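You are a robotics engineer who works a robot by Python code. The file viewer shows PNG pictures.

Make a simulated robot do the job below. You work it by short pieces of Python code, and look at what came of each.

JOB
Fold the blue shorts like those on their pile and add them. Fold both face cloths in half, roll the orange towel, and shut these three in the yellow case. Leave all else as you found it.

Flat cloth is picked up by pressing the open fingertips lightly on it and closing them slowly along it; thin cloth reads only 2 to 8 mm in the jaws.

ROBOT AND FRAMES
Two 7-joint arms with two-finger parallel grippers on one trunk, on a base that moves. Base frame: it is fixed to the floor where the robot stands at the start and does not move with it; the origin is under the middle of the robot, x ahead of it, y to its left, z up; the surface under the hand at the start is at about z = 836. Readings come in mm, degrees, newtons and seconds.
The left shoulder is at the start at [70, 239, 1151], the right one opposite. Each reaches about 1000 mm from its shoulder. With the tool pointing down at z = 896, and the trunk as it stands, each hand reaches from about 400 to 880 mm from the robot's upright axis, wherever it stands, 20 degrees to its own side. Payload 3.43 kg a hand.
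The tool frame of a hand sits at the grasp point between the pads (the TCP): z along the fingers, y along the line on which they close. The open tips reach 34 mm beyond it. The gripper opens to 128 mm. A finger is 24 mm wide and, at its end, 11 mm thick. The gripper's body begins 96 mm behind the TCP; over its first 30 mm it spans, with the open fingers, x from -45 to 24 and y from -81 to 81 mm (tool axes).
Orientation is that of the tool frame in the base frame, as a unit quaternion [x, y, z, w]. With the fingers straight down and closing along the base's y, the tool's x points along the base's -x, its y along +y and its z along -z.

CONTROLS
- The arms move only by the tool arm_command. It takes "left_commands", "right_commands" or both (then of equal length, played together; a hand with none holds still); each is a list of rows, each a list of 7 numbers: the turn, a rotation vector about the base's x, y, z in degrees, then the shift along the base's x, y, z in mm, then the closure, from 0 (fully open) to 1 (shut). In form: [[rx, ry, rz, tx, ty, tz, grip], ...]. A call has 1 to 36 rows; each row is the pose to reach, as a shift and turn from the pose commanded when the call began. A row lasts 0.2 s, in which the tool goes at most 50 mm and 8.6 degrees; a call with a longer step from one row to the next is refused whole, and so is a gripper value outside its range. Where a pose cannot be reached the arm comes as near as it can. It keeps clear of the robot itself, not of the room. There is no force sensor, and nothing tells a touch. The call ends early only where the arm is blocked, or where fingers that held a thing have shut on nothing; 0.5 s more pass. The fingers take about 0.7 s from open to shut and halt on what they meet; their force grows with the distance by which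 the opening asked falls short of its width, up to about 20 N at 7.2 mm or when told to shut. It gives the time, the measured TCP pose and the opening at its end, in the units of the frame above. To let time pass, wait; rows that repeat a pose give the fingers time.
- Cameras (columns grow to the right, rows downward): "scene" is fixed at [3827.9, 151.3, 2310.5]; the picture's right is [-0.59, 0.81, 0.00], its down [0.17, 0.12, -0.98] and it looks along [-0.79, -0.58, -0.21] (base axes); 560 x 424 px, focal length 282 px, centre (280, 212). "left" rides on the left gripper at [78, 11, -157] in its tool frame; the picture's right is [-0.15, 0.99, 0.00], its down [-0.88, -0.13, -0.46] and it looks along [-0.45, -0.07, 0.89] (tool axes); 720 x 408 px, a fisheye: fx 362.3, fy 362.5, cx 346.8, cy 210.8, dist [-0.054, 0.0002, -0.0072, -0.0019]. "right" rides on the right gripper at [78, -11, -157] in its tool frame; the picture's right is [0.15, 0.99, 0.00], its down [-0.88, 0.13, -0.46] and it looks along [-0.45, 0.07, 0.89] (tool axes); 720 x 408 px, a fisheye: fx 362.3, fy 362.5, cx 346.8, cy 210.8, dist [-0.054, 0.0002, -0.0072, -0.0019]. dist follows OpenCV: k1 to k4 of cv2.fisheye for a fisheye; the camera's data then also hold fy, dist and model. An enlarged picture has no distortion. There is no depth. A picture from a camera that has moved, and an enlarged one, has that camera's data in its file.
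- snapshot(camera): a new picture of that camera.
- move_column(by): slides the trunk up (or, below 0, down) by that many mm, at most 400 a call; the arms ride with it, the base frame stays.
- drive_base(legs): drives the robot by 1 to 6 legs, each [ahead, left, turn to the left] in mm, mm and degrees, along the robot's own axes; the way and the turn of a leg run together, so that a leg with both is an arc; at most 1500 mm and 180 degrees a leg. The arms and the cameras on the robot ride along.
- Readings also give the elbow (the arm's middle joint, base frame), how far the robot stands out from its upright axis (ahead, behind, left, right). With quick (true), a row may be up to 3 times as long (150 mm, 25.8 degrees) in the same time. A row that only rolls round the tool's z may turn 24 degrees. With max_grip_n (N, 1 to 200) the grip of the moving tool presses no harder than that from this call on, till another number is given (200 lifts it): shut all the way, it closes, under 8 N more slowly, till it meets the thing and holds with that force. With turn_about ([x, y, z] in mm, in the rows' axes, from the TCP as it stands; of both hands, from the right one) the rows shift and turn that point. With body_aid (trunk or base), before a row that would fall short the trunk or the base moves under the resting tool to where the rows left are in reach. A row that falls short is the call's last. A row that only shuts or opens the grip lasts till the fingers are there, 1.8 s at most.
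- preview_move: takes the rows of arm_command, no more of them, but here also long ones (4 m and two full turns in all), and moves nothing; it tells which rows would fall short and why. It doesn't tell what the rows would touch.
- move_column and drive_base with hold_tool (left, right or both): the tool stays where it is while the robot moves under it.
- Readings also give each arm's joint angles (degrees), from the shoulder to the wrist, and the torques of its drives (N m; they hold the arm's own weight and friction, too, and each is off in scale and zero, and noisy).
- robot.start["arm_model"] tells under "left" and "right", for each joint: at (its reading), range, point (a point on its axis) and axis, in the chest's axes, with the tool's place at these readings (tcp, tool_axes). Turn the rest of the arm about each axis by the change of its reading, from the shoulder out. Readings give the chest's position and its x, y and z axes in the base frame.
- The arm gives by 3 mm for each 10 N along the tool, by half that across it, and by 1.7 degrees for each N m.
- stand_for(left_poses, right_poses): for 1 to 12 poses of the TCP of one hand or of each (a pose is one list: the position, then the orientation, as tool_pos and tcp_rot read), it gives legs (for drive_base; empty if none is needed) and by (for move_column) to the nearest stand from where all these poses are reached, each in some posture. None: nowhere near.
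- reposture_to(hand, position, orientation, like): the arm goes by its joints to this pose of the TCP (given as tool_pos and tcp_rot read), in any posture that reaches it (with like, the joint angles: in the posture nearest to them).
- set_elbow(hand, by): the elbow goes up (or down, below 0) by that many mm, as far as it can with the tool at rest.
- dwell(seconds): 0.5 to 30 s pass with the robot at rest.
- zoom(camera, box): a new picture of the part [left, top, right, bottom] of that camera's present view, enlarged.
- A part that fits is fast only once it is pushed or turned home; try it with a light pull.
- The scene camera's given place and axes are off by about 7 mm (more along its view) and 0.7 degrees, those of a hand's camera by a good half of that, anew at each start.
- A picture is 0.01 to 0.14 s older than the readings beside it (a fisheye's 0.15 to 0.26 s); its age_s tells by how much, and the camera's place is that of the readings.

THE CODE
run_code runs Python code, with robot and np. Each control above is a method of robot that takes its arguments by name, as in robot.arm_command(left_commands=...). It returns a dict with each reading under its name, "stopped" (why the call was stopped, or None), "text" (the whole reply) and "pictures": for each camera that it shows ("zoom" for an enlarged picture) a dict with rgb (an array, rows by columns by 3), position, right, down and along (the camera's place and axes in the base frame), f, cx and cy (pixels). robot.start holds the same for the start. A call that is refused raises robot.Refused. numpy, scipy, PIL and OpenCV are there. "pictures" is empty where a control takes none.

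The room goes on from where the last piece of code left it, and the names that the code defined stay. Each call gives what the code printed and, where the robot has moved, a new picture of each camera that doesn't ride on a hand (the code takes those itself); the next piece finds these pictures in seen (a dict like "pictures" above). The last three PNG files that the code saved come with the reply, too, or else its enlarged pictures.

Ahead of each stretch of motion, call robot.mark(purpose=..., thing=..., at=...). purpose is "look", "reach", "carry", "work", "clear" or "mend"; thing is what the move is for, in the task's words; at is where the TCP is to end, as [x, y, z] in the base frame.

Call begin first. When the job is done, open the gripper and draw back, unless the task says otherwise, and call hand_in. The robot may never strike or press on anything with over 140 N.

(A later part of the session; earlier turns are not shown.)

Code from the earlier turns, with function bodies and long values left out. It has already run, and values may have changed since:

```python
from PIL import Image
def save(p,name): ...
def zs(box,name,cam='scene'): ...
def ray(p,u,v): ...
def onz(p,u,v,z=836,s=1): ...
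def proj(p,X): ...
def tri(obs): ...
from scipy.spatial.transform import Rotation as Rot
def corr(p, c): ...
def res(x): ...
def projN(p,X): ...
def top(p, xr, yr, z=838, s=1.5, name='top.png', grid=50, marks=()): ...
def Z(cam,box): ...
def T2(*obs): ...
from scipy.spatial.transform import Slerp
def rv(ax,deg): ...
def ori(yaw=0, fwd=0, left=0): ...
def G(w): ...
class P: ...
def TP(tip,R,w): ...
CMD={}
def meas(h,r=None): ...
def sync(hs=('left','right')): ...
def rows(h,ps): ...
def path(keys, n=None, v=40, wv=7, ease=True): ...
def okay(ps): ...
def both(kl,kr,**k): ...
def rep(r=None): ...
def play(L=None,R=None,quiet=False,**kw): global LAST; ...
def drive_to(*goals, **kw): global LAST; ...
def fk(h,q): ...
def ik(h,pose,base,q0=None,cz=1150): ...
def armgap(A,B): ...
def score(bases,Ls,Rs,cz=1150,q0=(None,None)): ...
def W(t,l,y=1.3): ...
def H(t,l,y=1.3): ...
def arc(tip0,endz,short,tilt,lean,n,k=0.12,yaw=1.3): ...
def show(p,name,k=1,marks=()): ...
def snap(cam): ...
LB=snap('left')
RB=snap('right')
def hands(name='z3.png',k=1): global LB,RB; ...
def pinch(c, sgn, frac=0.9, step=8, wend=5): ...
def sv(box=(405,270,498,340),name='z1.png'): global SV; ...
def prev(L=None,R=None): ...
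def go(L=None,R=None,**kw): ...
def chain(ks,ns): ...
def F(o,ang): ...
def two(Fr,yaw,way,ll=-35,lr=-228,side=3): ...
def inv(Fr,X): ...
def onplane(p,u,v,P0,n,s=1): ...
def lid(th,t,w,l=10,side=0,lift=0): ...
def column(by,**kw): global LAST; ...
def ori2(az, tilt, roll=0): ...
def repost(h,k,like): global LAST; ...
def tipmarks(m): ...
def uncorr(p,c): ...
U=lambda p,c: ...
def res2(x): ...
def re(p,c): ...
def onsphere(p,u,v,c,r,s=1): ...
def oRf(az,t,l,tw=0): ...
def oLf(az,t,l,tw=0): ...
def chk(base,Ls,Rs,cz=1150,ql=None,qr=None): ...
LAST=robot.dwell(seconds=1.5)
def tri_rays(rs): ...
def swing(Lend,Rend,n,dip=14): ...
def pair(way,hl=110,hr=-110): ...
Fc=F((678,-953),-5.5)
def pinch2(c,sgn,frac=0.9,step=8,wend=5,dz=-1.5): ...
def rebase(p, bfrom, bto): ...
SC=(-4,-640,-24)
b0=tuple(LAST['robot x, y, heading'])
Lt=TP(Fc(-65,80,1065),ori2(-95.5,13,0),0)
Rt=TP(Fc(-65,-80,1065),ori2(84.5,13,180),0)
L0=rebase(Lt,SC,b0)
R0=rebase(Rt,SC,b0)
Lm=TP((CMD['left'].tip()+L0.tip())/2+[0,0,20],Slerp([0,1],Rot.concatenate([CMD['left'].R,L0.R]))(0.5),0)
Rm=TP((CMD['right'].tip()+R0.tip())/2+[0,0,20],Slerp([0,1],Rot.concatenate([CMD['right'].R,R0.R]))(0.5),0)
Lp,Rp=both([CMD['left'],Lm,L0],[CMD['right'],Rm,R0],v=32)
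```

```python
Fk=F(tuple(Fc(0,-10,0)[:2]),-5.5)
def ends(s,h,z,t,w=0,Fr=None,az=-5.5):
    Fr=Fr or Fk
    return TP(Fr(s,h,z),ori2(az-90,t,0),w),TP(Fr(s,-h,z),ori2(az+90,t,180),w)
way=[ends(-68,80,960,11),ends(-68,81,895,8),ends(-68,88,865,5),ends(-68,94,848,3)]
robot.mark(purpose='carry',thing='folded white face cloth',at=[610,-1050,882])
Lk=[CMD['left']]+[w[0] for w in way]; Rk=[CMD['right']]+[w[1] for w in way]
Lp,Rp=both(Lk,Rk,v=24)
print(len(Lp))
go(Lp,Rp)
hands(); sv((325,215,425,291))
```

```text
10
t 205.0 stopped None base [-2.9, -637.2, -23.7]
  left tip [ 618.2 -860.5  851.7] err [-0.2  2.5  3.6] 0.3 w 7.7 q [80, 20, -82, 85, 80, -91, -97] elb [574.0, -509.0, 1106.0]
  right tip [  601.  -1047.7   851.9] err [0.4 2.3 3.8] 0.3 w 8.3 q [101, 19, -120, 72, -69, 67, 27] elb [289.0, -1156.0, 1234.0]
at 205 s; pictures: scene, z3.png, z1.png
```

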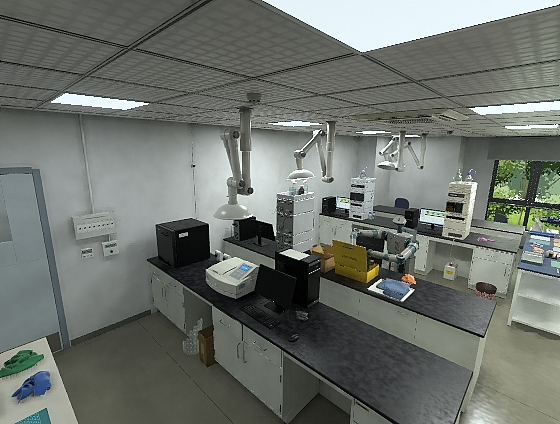

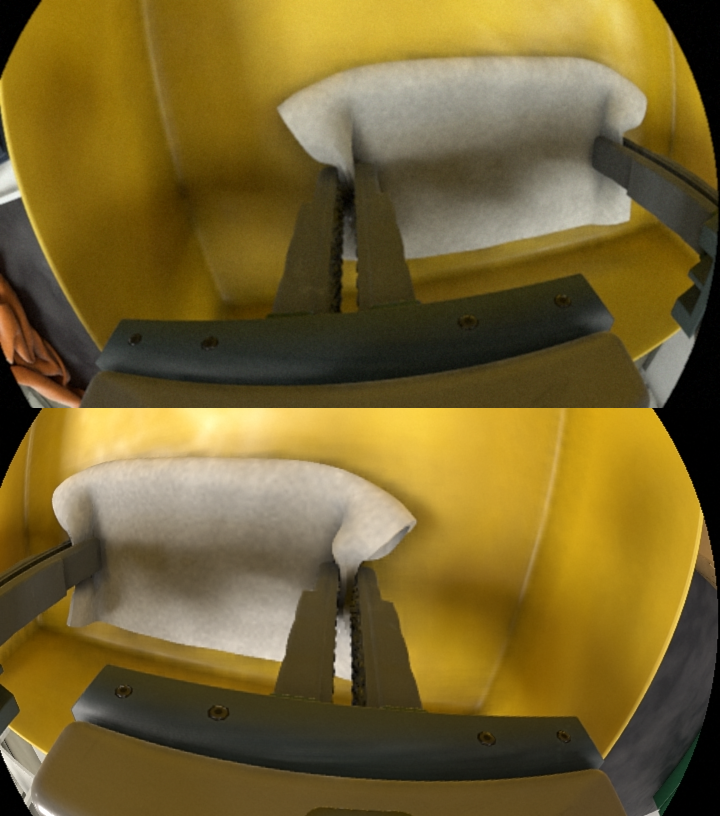

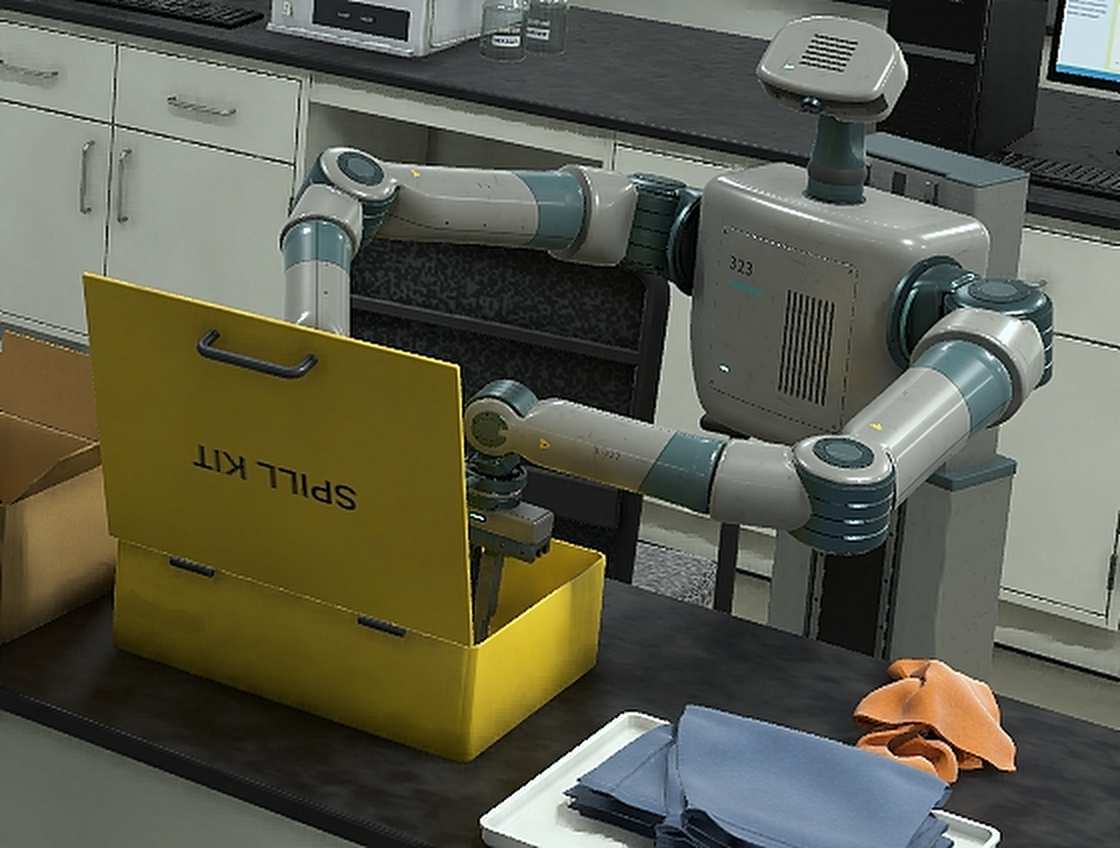

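```python
robot.mark(purpose='clear',thing='folded white face cloth',at=[610,-1066,930])
way=[ends(-68,98,850,3,18),ends(-68,103,850,3,28),ends(-68,108,851,3,38),ends(-68,113,853,3,48),ends(-68,114,868,3,52),ends(-68,114,895,3,52)]
go([w[0] for w in way],[w[1] for w in way])
hands()
top(LB,(500,760),(-1150,-760),z=846,s=2.4,name='top.png')
```

```text
t 206.9 stopped None base [-2.8, -637.2, -23.7]
  left tip [ 620.9 -841.2  894.9] err [ 0.6  1.9 -0.2] 0.3 w 51.8 q [83, 22, -80, 88, 83, -94, -96] elb [579.0, -490.0, 1128.0]
  right tip [  598.3 -1068.2   895.1] err [-0.2  1.7  0.1] 0.2 w 52.5 q [104, 22, -118, 72, -67, 72, 25] elb [276.0, -1166.0, 1256.0]
at 207 s; pictures: scene, z3.png, top.png
```

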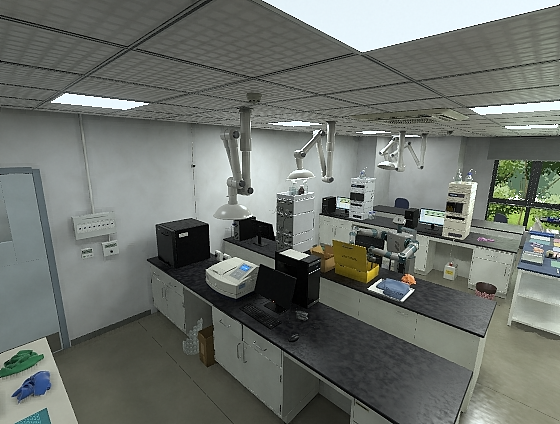

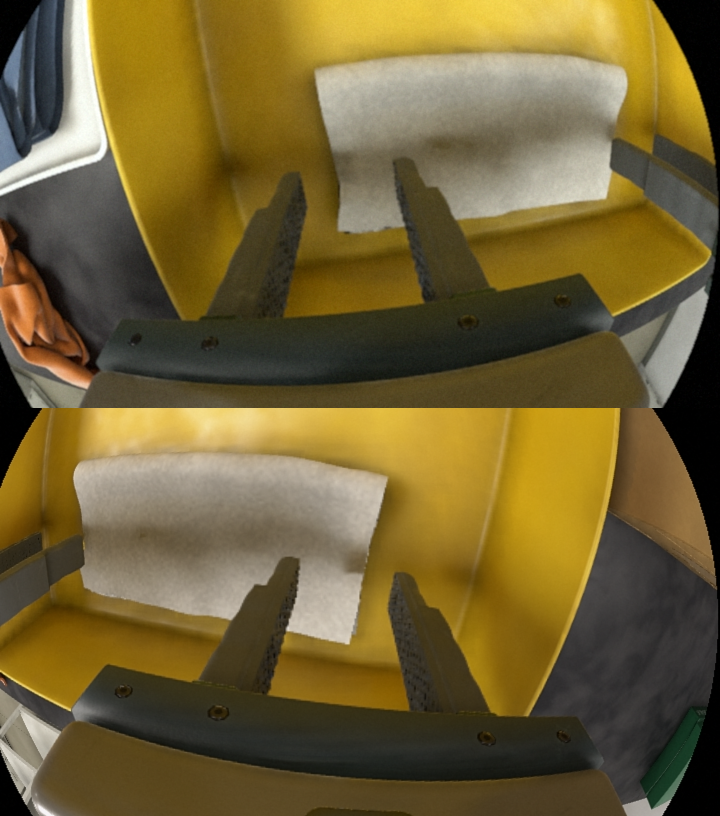

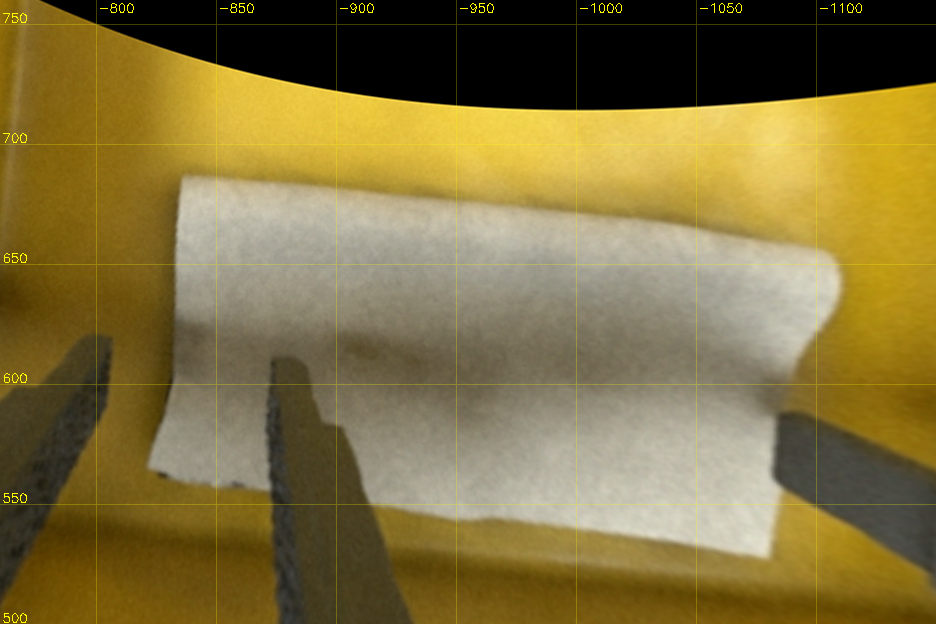

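```python
robot.mark(purpose='reach',thing='green face cloth',at=[440,-935,1030])
Lk=[CMD['left'],TP(Fk(-70,120,975),ori2(-95.5,5,0),46),TP((570,-770,1025),ori2(-100,12,0),44),TP((490,-680,1020),ori2(-105,22,0),44)]
Rk=[CMD['right'],TP(Fk(-70,-105,975),ori2(84.5,3,180),46),TP((550,-1020,1022),ori2(84.5,5,180),44),TP((440,-945,1000),ori2(84.5,8,180),44)]
Lp,Rp=both(Lk,Rk,v=34)
print(len(Lp)); 
for a,b in zip(Lp,Rp): print(a.tip().round(),b.tip().round())
print(prev(Lp,Rp))
b0=tuple(LAST['robot x, y, heading'])
chk(b0,Lk[1:],Rk[1:],cz=1175)
```

```text
9
[ 620. -843.  922.] [  598. -1069.   920.]
[ 620. -840.  953.] [  598. -1066.   950.]
[ 618. -835.  981.] [  597. -1059.   980.]
[ 601. -810. 1009.] [  575. -1040.  1010.]
[ 574. -775. 1025.] [  544. -1015.  1022.]
[ 550. -746. 1025.] [ 515. -994. 1021.]
[ 527. -720. 1025.] [ 486. -974. 1017.]
[ 506. -697. 1023.] [ 460. -958. 1009.]
[ 490. -680. 1020.] [ 440. -945. 1000.]
True
L 0 [88, 23, -76, 90, 89, -98, -95] R 0 [109, 22, -116, 72, -64, 77, 25] gap 255
L 0 [88, 35, -70, 108, 96, -97, -93] R 0 [115, 25, -115, 85, -61, 77, 33] gap 314
L 0 [82, 53, -63, 130, 102, -87, -93] R 0 [119, 32, -115, 112, -64, 67, 52] gap 380
at 207 s; pictures: scene
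```

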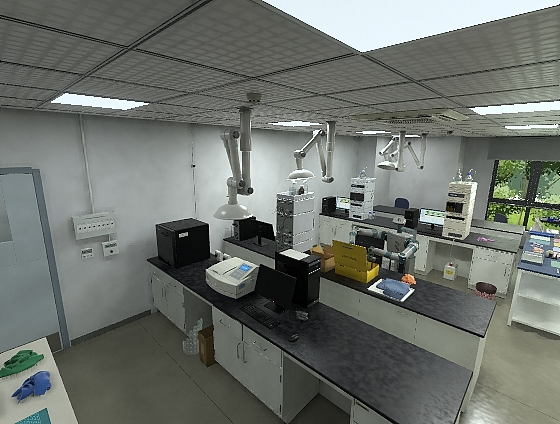

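```python
go(Lp,Rp)
hands()
top(RB,(300,560),(-1000,-740),z=855,s=3.2,name='top.png')
top(LB,(300,560),(-1000,-740),z=855,s=3.2,name='top2.png')
```

```text
t 209.4 stopped None base [-2.8, -637.2, -23.7]
  left tip [ 490.4 -677.8 1020.2] err [0.4 2.4 0.2] 0.3 w 44.8 q [83, 53, -62, 130, 102, -88, -94] elb [541.0, -262.0, 1153.0]
  right tip [ 440.6 -943.1 1000.4] err [0.7 1.9 0.4] 0.1 w 44.5 q [120, 31, -116, 112, -64, 67, 52] elb [191.0, -1200.0, 1355.0]
at 209 s; pictures: scene, z3.png, top.png, top2.png
```

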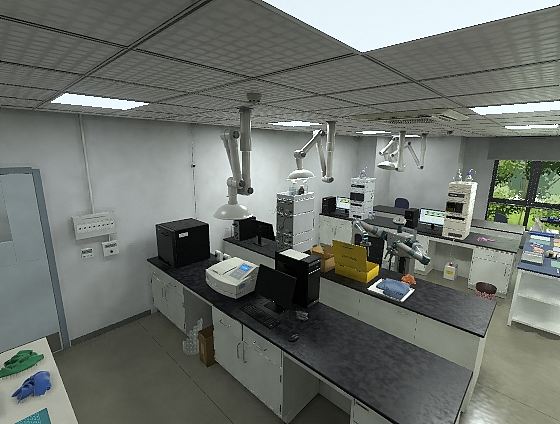

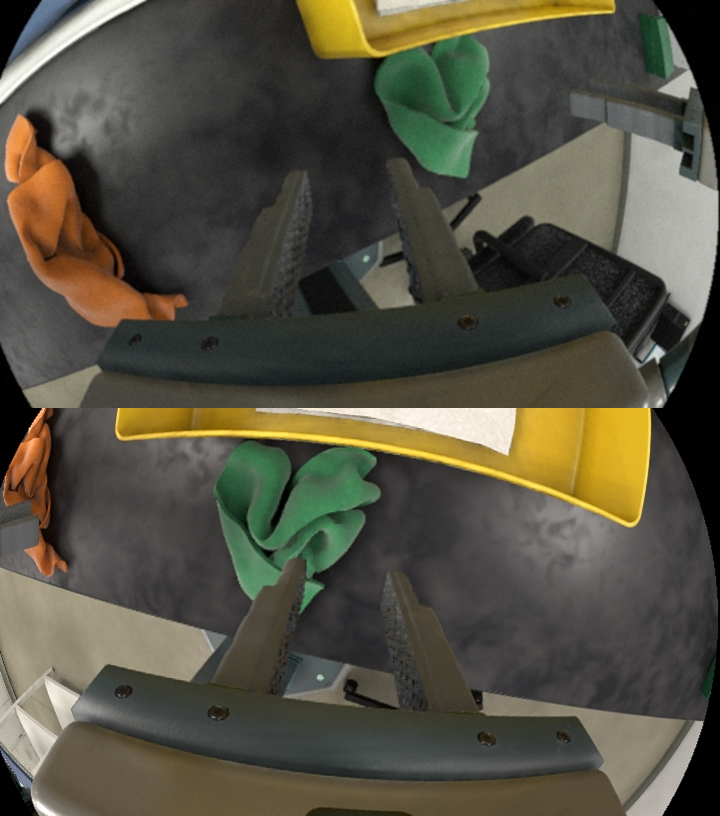

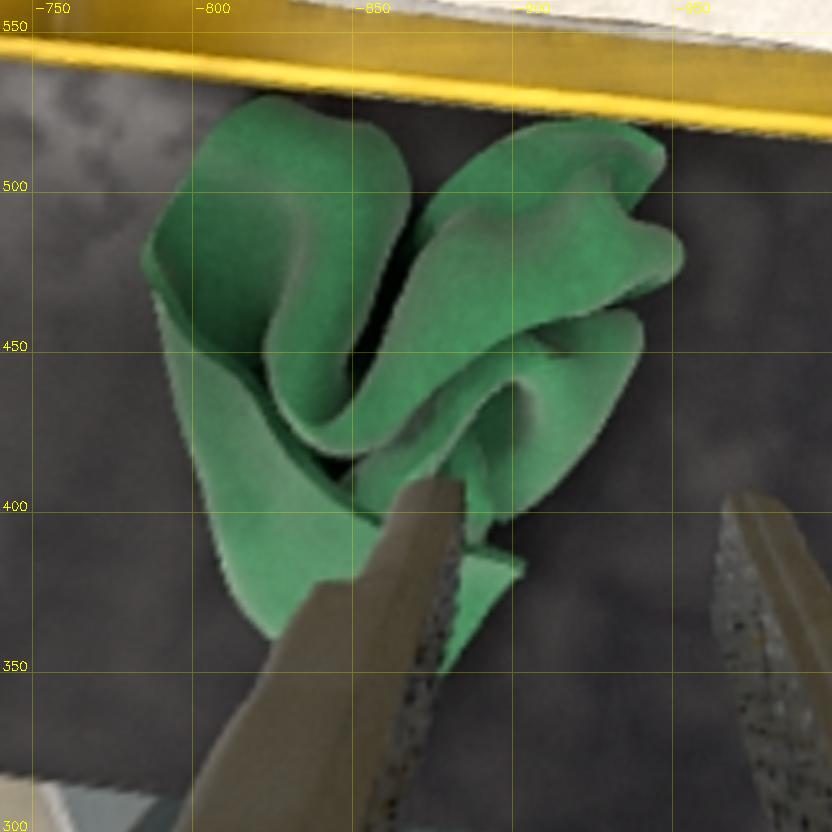

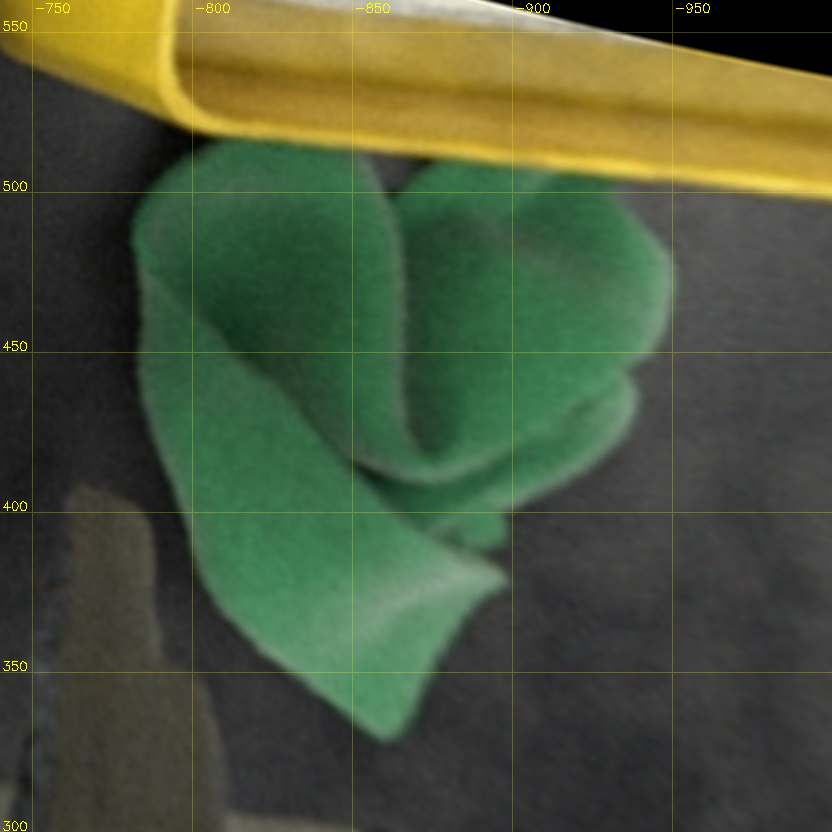

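```python
ZR=Z('right',(200,20,400,220)); ZL=Z('left',(355,25,515,185))
Image.fromarray(np.hstack([ZL['rgb'],ZR['rgb']])).save('z2.png')
ZR2=Z('right',(270,130,350,210)); ZL2=Z('left',(425,100,505,180))
Image.fromarray(np.hstack([ZL2['rgb'],ZR2['rgb']])).save('z1.png')
print(ZL['rgb'].shape)
```

```text
(720, 720, 3)
at 209 s; pictures: z2.png, z1.png
```

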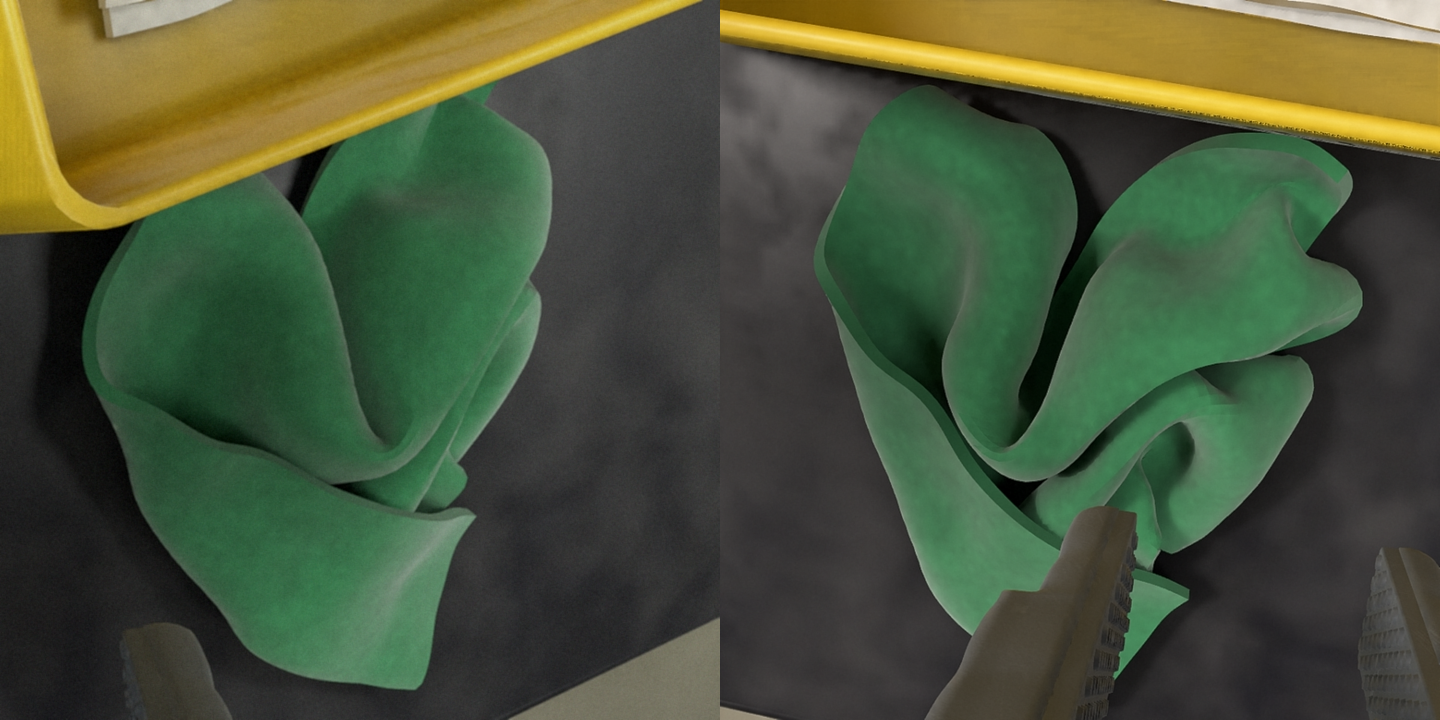

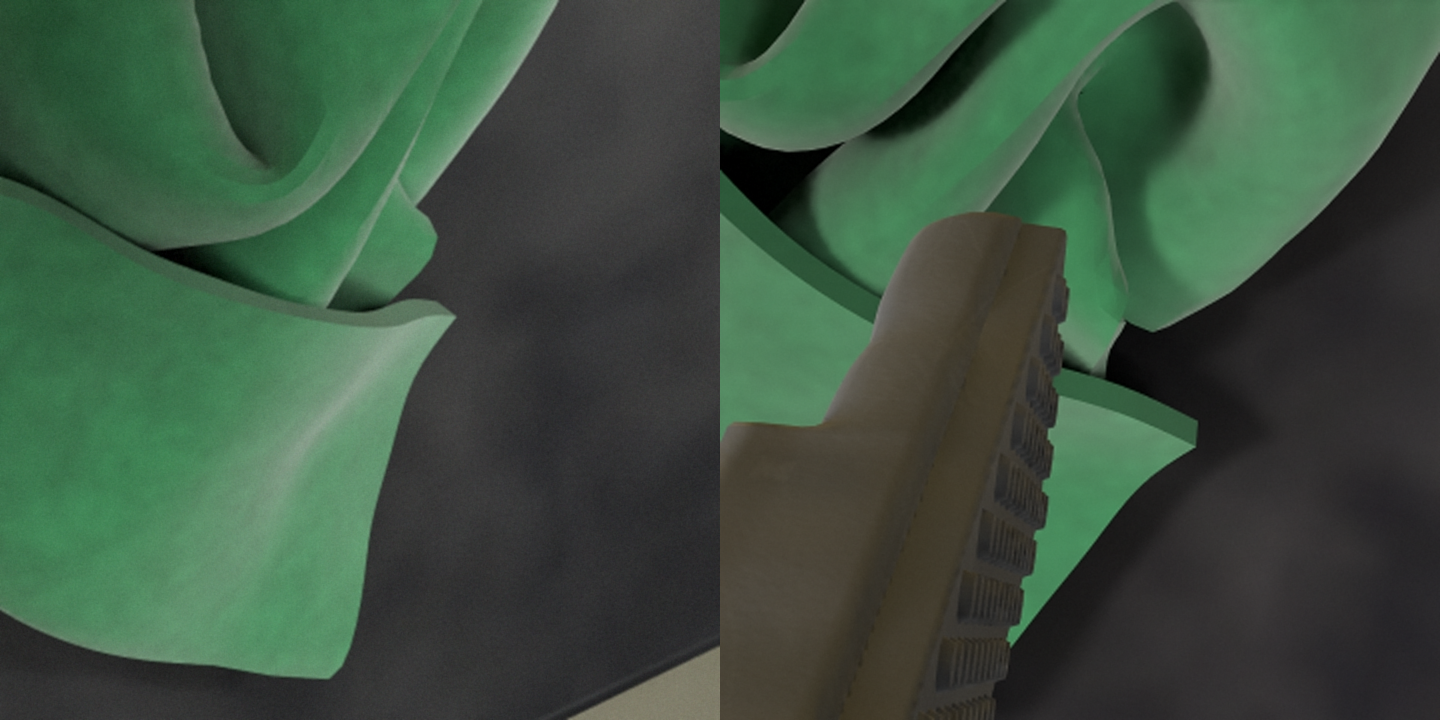

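```python
print('corner',tri([(ZL2,455,317),(ZR2,477,447)]))
print('corner under',tri([(ZL2,438,301),(ZR2,477,421)]))
def epi(pa,u,v,pb,zs=(840,850,860,870,880,890,900)):
    out=[]
    for z in zs:
        X=onz(pa,u,v,z); out.append((z,X[:2].tolist(),np.round(proj(pb,X)).tolist()))
    return out
for u,v in [(385,440),(362,560),(338,675),(385,325),(300,322),(160,258)]:
    print((u,v)); 
    for o in epi(ZL2,u,v,ZR2,(840,850,860,870)): print('   ',o)
print('left loop',tri([(ZL,85,345),(ZR,95,262)]))
print('centre',tri([(ZL,375,478),(ZR,300,478)]))
```

```text
corner (array([ 376.9, -902.8,  849.7]), [1.8, 1.8])
corner under (array([ 379.7, -902.3,  847. ]), [1.8, 1.8])
(385, 440)
    (840, [355.0, -891.6], [407.0, 568.0])
    (850, [361.3, -884.6], [344.0, 551.0])
    (860, [367.6, -877.7], [278.0, 532.0])
    (870, [373.9, -870.7], [207.0, 513.0])
(362, 560)
    (840, [336.0, -881.8], [341.0, 678.0])
    (850, [342.8, -875.1], [280.0, 661.0])
    (860, [349.6, -868.4], [215.0, 643.0])
    (870, [356.5, -861.6], [145.0, 624.0])
(338, 675)
    (840, [317.3, -871.6], [276.0, 781.0])
    (850, [324.7, -865.2], [216.0, 764.0])
    (860, [332.0, -858.8], [153.0, 747.0])
    (870, [339.4, -852.3], [84.0, 728.0])
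(385, 325)
    (840, [374.9, -896.5], [442.0, 443.0])
    (850, [380.7, -889.4], [378.0, 425.0])
    (860, [386.4, -882.3], [310.0, 407.0])
    (870, [392.2, -875.2], [238.0, 386.0])
(300, 322)
    (840, [383.9, -880.8], [334.0, 373.0])
    (850, [389.4, -874.1], [269.0, 356.0])
    (860, [394.9, -867.4], [200.0, 337.0])
    (870, [400.4, -860.7], [127.0, 316.0])
(160, 258)
    (840, [407.4, -858.5], [175.0, 198.0])
    (850, [412.2, -852.5], [109.0, 180.0])
    (860, [417.1, -846.4], [39.0, 160.0])
    (870, [422.0, -840.3], [-36.0, 139.0])
left loop (array([ 486.9, -784.9,  852.8]), [6.2, 6.2])
centre (array([ 421.6, -852.6,  873.4]), [1.9, 1.9])
at 209 s; pictures: none, as the robot has not moved
```

```python
oG=ori2(98,9,180)
dG=np.array([np.cos(np.radians(98)),np.sin(np.radians(98)),0])
cG=np.array([377.5,-902.5,0])
tipG=cG+dG*10.5; tipG[2]=842
print(tipG)
robot.mark(purpose='reach',thing='green face cloth',at=[376,-897,876])
hv=TP(tipG+[0,-3,42],oG,42)
Rp=path([CMD['right'],TP((395,-912,935),ori2(94,9,180),42),hv],v=26)
go(None,Rp)
hands()
ZR2=Z('right',(270,90,420,240)); ZL2=Z('left',(405,80,525,200))
Image.fromarray(np.hstack([ZL2['rgb'],ZR2['rgb']])).save('z1.png')
```

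```text
[ 376.04 -892.1   842.  ]
t 211.1 stopped None base [-2.8, -637.2, -23.7]
  left tip [ 490.3 -677.2 1020.4] err [0.2 2.9 0.4] 0.2 w 44.8 q [83, 53, -62, 130, 102, -88, -94] elb [541.0, -262.0, 1153.0]
  right tip [ 376.3 -893.   884.5] err [0.3 2.3 0.5] 0.3 w 41.3 q [112, 28, -120, 125, -79, 56, 56] elb [228.0, -1197.0, 1301.0]
at 211 s; pictures: scene, z3.png, z1.png
```

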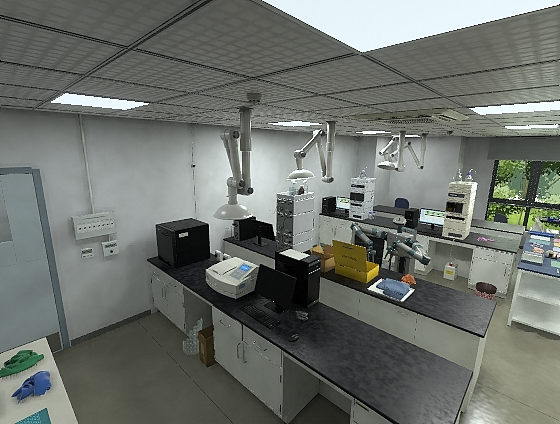

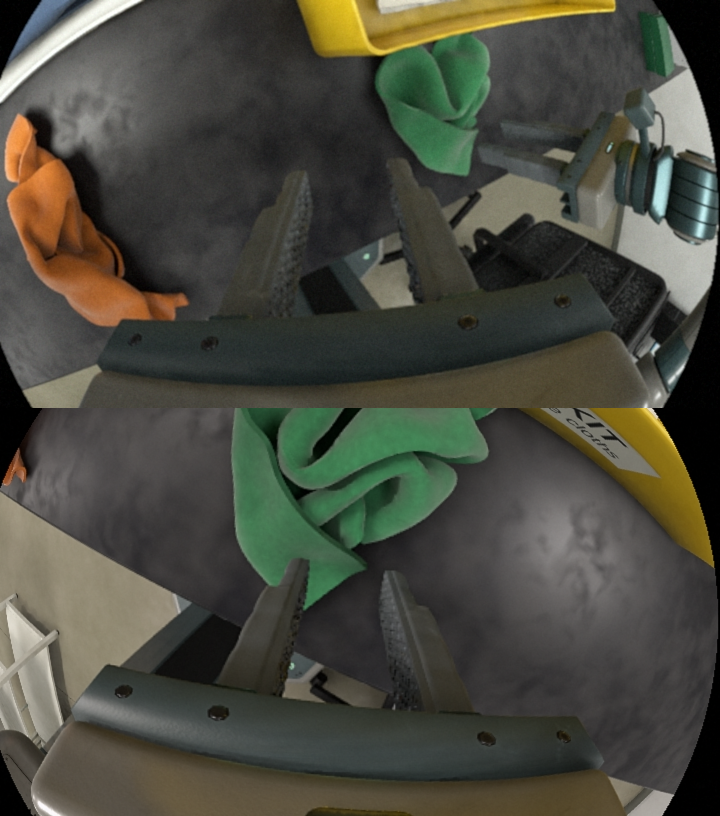

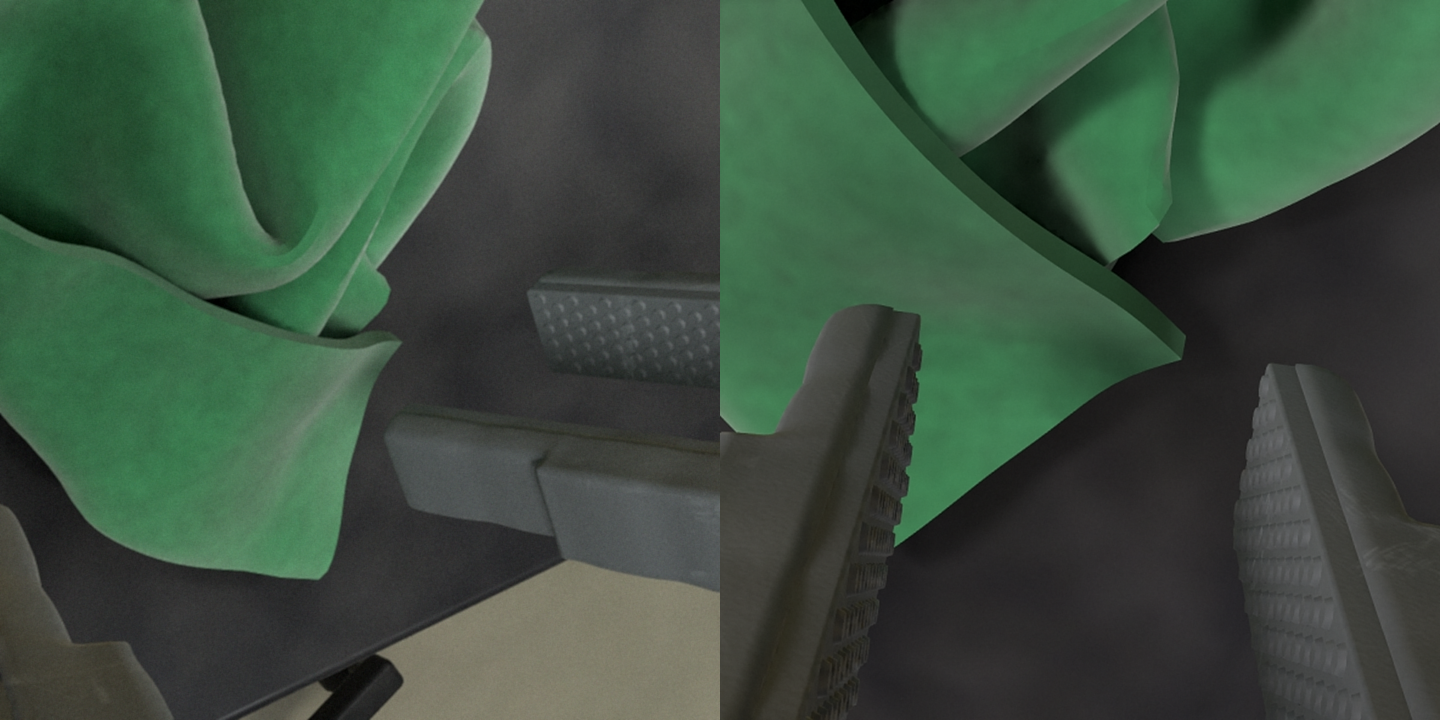

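```python
print('corner',tri([(ZL2,401,342),(ZR2,462,359)]))
print('under',tri([(ZL2,391,332),(ZR2,466,337)]))
print('outer finger tip +x',tri([(ZL2,528,291),(ZR2,549,365)]))
m=meas('right'); print(m.tip(), m.tip()+m.R.apply([12,20.6,0]))
print('lower bit',tri([(ZL2,390,292),(ZR2,450,205)]), tri([(ZL2,355,330),(ZR2,392,263)]))
for u,v in [(235,0),(130,90),(240,160),(300,205),(175,545),(380,390)]:
    print(onz(ZR2,u,v,852),onz(ZR2,u,v,860))
```

```text
corner (array([ 379.7, -901.3,  853.5]), [0.8, 0.8])
under (array([ 382.2, -900.9,  851. ]), [0.7, 0.7])
outer finger tip +x (array([ 394.4, -910.9,  888.7]), [0.7, 0.7])
[ 376.33 -892.99  884.49] [ 391.06 -911.47  881.35]
lower bit (array([ 401.4, -892.8,  864.8]), [2.2, 2.2]) (array([ 390.3, -887.9,  855. ]), [0.7, 0.7])
[ 417.1 -858.   852. ] [ 418.4 -859.5  860. ]
[ 401.4 -846.9  852. ] [ 403.4 -848.8  860. ]
[ 397.  -863.8  852. ] [ 399.1 -865.1  860. ]
[ 393.7 -873.4  852. ] [ 395.9 -874.4  860. ]
[ 336.9 -868.7  852. ] [ 341.2 -869.8  860. ]
[ 371.6 -891.7  852. ] [ 374.6 -892.   860. ]
at 211 s; pictures: none, as the robot has not moved
```

```python
g=TP((374.5,-892.5,841),oG,42)
Rp=path([CMD['right'],g],v=15)
ya=oG.apply([0,1,0])
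for w in (35,28,21,14,8,0):
    Rp.append(TP(g.tip()-ya*0.92*(42-max(w,4))/2,oG,w))
Rp.append(Rp[-1])
for p in Rp: print(p.tip().round(1),p.w)
go(None,Rp)
hands()
ZR2=Z('right',(250,60,450,260)); ZL2=Z('left',(405,80,525,200))
Image.fromarray(np.hstack([ZL2['rgb'],ZR2['rgb']])).save('z1.png')
```

```text
[ 375.6 -894.3  871.3] 42.0
[ 375.  -893.3  853.7] 42.0
[ 374.5 -892.5  841. ] 42.0
[ 374.1 -889.4  841.5] 35.0
[ 373.6 -886.2  842. ] 28.0
[ 373.2 -883.1  842.5] 21.0
[ 372.7 -879.9  843. ] 14.0
[ 372.4 -877.2  843.4] 8.0
[ 372.1 -875.4  843.7] 0.0
[ 372.1 -875.4  843.7] 0.0
t 213.2 stopped None base [-2.8, -637.2, -23.7]
  left tip [ 490.3 -677.1 1020.3] err [0.2 3.  0.3] 0.2 w 44.8 q [83, 53, -62, 130, 102, -88, -94] elb [541.0, -263.0, 1153.0]
  right tip [ 372.2 -873.6  844.5] err [0.3 1.9 0.8] 0.3 w 4.2 q [108, 25, -122, 125, -85, 53, 61] elb [253.0, -1183.0, 1278.0]
at 213 s; pictures: scene, z3.png, z1.png
```

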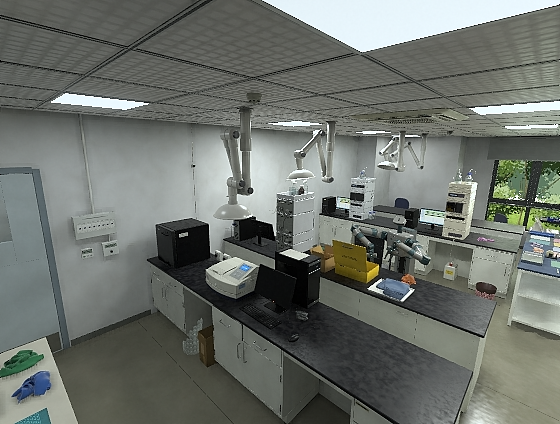

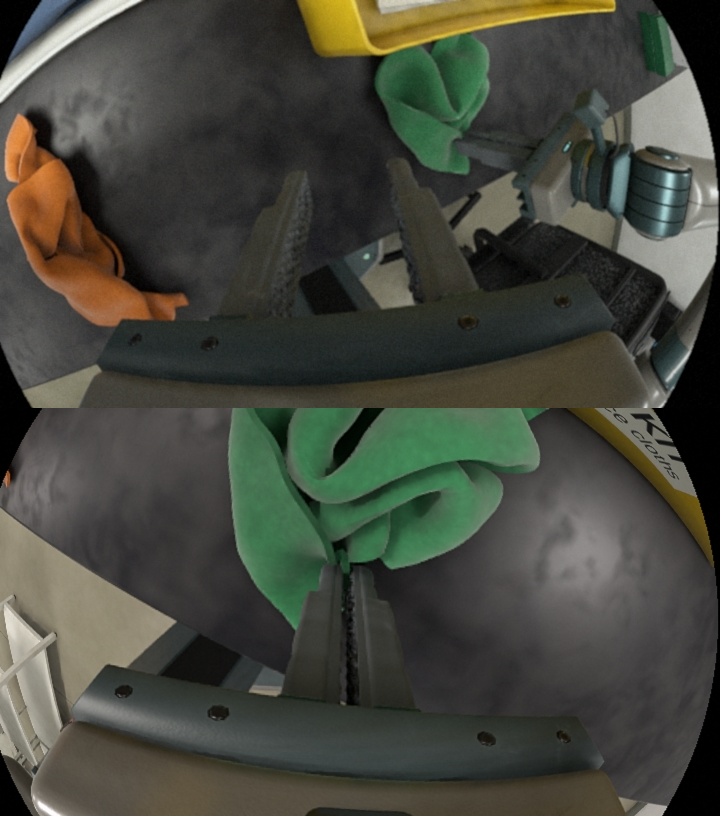

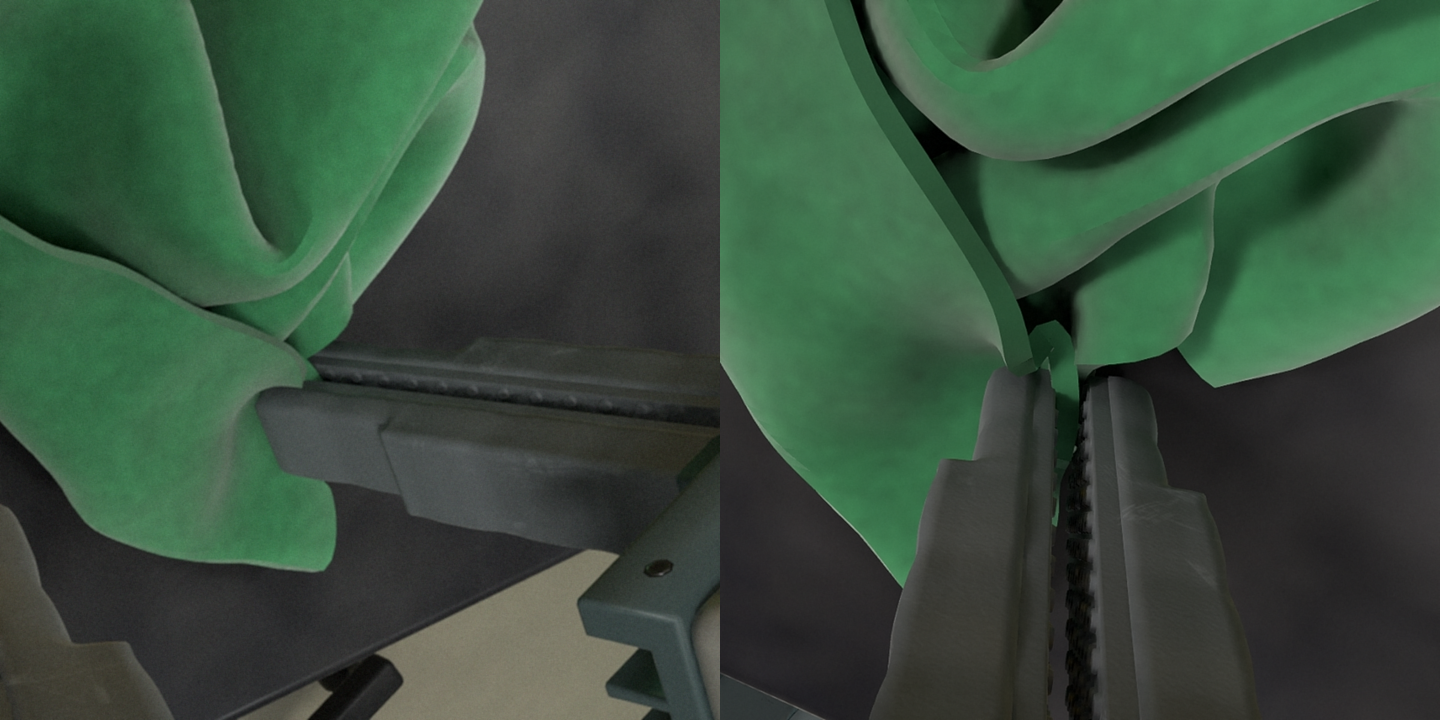

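```python
SW=(55,-190,-8)
b0=tuple(LAST['robot x, y, heading'])
print(ori(-97,0,0).as_matrix().round(2)); print(ori(-90,0,-86).as_matrix().round(2))
Rw=TP((610,-200,1135),ori(-97,10,10),0)
Lw=TP((600,10,990),ori(-97,0,-72),40)
R1=rebase(Rw,SW,b0); L1=rebase(Lw,SW,b0)
print(R1.tip(),L1.tip())
chk(b0,[L1],[R1],cz=1175)
Rk=[CMD['right'],TP((400,-860,930),ori2(100,9,180),0),TP((450,-850,1040),Slerp([0,1],Rot.concatenate([CMD['right'].R,R1.R]))(0.5),0),R1]
Lk=[CMD['left'],L1]
Lp,Rp=both(Lk,Rk,v=32)
for a,b in zip(Lp,Rp): print(a.tip().round(),b.tip().round())
print(prev(Lp,Rp))
chk(b0,Lp[::3],Rp[::3],cz=1175)
```

```text
[[ 0.12  0.99  0.  ]
 [ 0.99 -0.12  0.  ]
 [ 0.    0.   -1.  ]]
[[-0.    1.   -0.  ]
 [ 0.07 -0.   -1.  ]
 [-1.   -0.   -0.07]]
[ 528.79 -797.01 1135.  ] [ 575.99 -592.14  990.  ]
L 0 [56, 80, -68, 108, 155, -53, -94] R 0 [120, 14, -95, 99, -67, 76, -7] gap 479
[ 493. -676. 1018.] [ 377. -872.  860.]
[ 497. -671. 1016.] [ 383. -868.  879.]
[ 501. -665. 1014.] [ 390. -864.  901.]
[ 507. -659. 1011.] [ 399. -861.  926.]
[ 513. -652. 1008.] [ 409. -858.  952.]
[ 520. -644. 1006.] [ 420. -856.  980.]
[ 527. -636. 1003.] [ 432. -854. 1007.]
[ 535. -629. 1001.] [ 446. -851. 1033.]
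[ 543. -621.  998.] [ 460. -846. 1056.]
[ 551. -614.  996.] [ 476. -837. 1078.]
[ 558. -607.  994.] [ 491. -827. 1096.]
[ 565. -601.  993.] [ 505. -816. 1112.]
[ 571. -596.  991.] [ 518. -806. 1125.]
[ 576. -592.  990.] [ 529. -797. 1135.]
True
L 0 [81, 54, -62, 129, 103, -86, -93] R 0 [108, 25, -122, 125, -84, 53, 60] gap 360
L 0 [75, 61, -61, 124, 111, -79, -92] R 0 [113, 24, -115, 122, -73, 59, 54] gap 379
L 0 [67, 69, -60, 117, 123, -70, -91] R 0 [118, 23, -108, 117, -69, 66, 34] gap 429
L 0 [58, 75, -60, 112, 137, -61, -92] R 0 [120, 21, -101, 110, -67, 72, 13] gap 479
L 0 [52, 79, -61, 109, 150, -55, -92] R 0 [121, 16, -97, 101, -67, 75, -3] gap 479
at 213 s; pictures: scene
```

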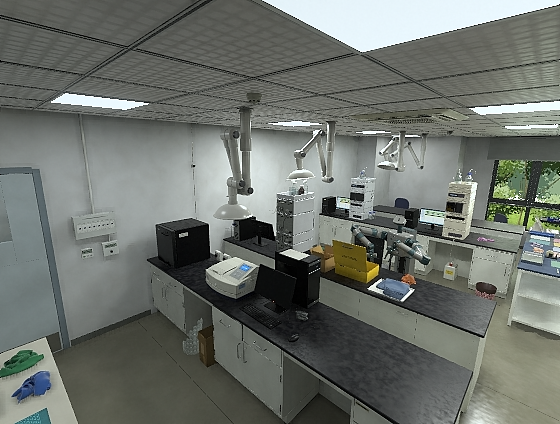

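```python
robot.mark(purpose='carry',thing='green face cloth',at=[490,-765,1344])
column(160)
b0=tuple(LAST['robot x, y, heading'])
Rw=TP((570,-185,1305),ori(-97,10,10),0)
Lw=TP((570,20,1150),ori(-97,0,-72),40)
R1=rebase(Rw,SW,b0); L1=rebase(Lw,SW,b0)
Rk=[CMD['right'],TP((420,-840,1170),Slerp([0,1],Rot.concatenate([CMD['right'].R,R1.R]))(0.45),0),R1]
Lp,Rp=both([CMD['left'],L1],Rk,v=34)
go(Lp,Rp)
hands(); sv((370,225,450,286))
```

```text
t 216.0 stopped None base [-2.8, -637.2, -23.7]
  left tip [ 490.6 -677.1 1179.8] err [0. 0. 0.] 0.0 w 44.8 q [83, 53, -62, 130, 103, -87, -94] elb [541.0, -262.0, 1313.0]
  right tip [ 372.8 -873.3 1003.6] err [0. 0. 0.] 0.0 w 3.8 q [108, 25, -122, 125, -85, 53, 61] elb [253.0, -1182.0, 1438.0]
chest [-1.2, -639.3, 1330.4]
t 220.7 stopped None base [-2.8, -637.2, -23.7]
  left tip [ 549.6 -575.2 1150. ] err [-0.2 -0.8 -0. ] 0.2 w 39.0 q [48, 84, -59, 112, 156, -53, -95] elb [385.0, -87.0, 1294.0]
  right tip [ 493.5 -771.5 1305.5] err [-0.8 -0.1  0.5] 0.5 w 3.8 q [125, 14, -95, 103, -64, 75, -2] elb [252.0, -1093.0, 1571.0]
at 221 s; pictures: scene, z3.png, z1.png
```

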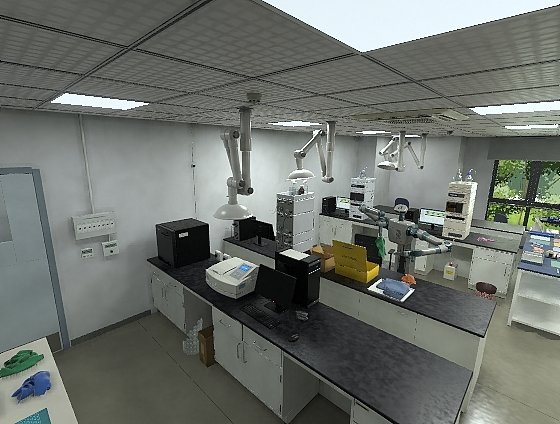

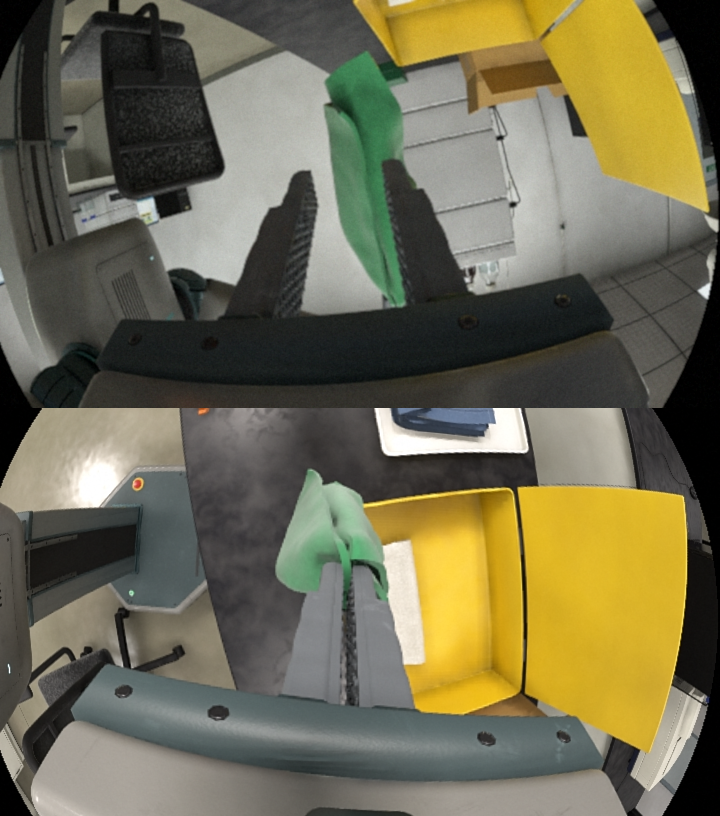

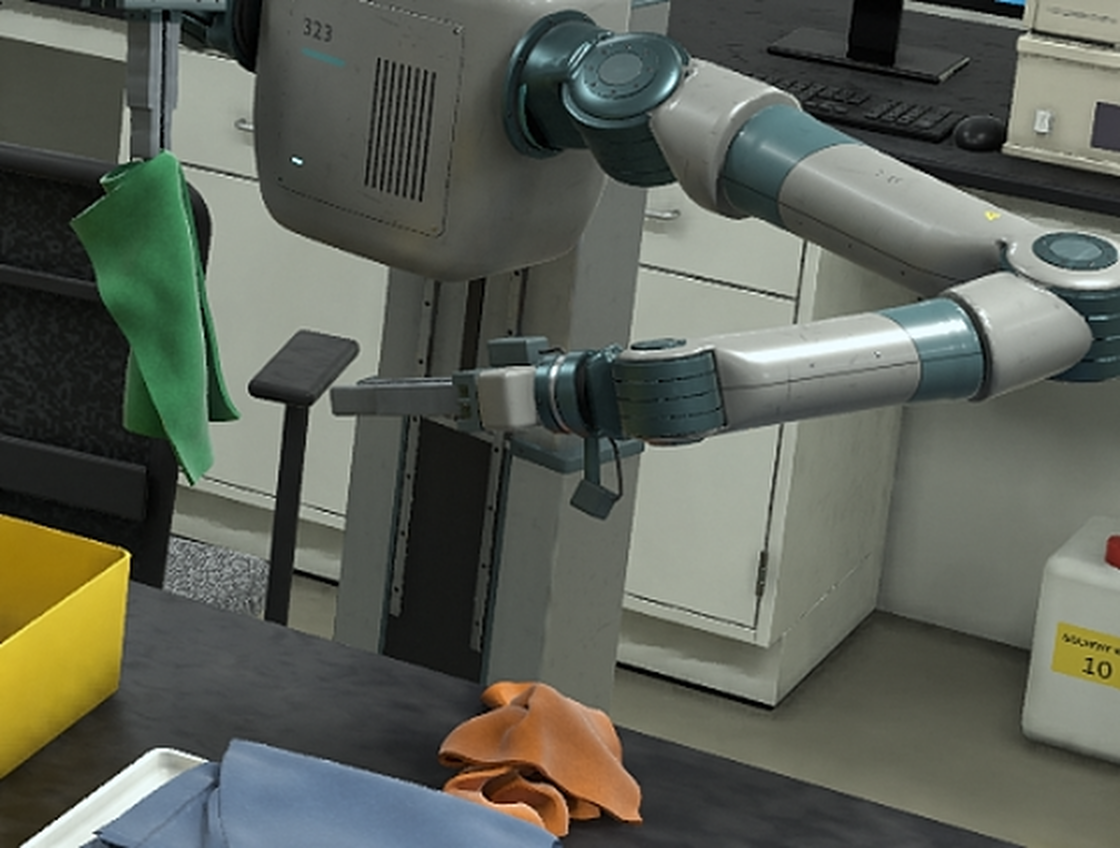

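```python
ZS=Z('scene',(370,232,395,262)); ZL=Z('left',(250,40,520,310)); ZR=Z('right',(260,45,420,205))
a=np.array(Image.fromarray(ZS['rgb']).resize((int(ZS['rgb'].shape[1]*720/ZS['rgb'].shape[0]),720)))
print(ZS['rgb'].shape,a.shape)
Image.fromarray(np.hstack([ZL['rgb'][::-1,::-1],ZR['rgb'],a])).save('z1.png')
```

```text
(424, 560, 3) (720, 950, 3)
at 224 s; pictures: none, as the robot has not moved
```

View /tmp/z1.png

```text
The path /tmp/z1.png does not exist. Please provide a valid path.
```

```python
import os; print(os.getcwd())
ZS=Z('scene',(364,230,408,263)); ZL=Z('left',(250,40,520,310)); ZR=Z('right',(260,45,420,205))
Image.fromarray(np.hstack([ZL['rgb'][::-1,::-1],ZR['rgb']])).save('z2.png')
show(ZS,'z1.png',2)
```

```text
/workdir/runs/start0
at 224 s; pictures: z2.png, z1.png
```

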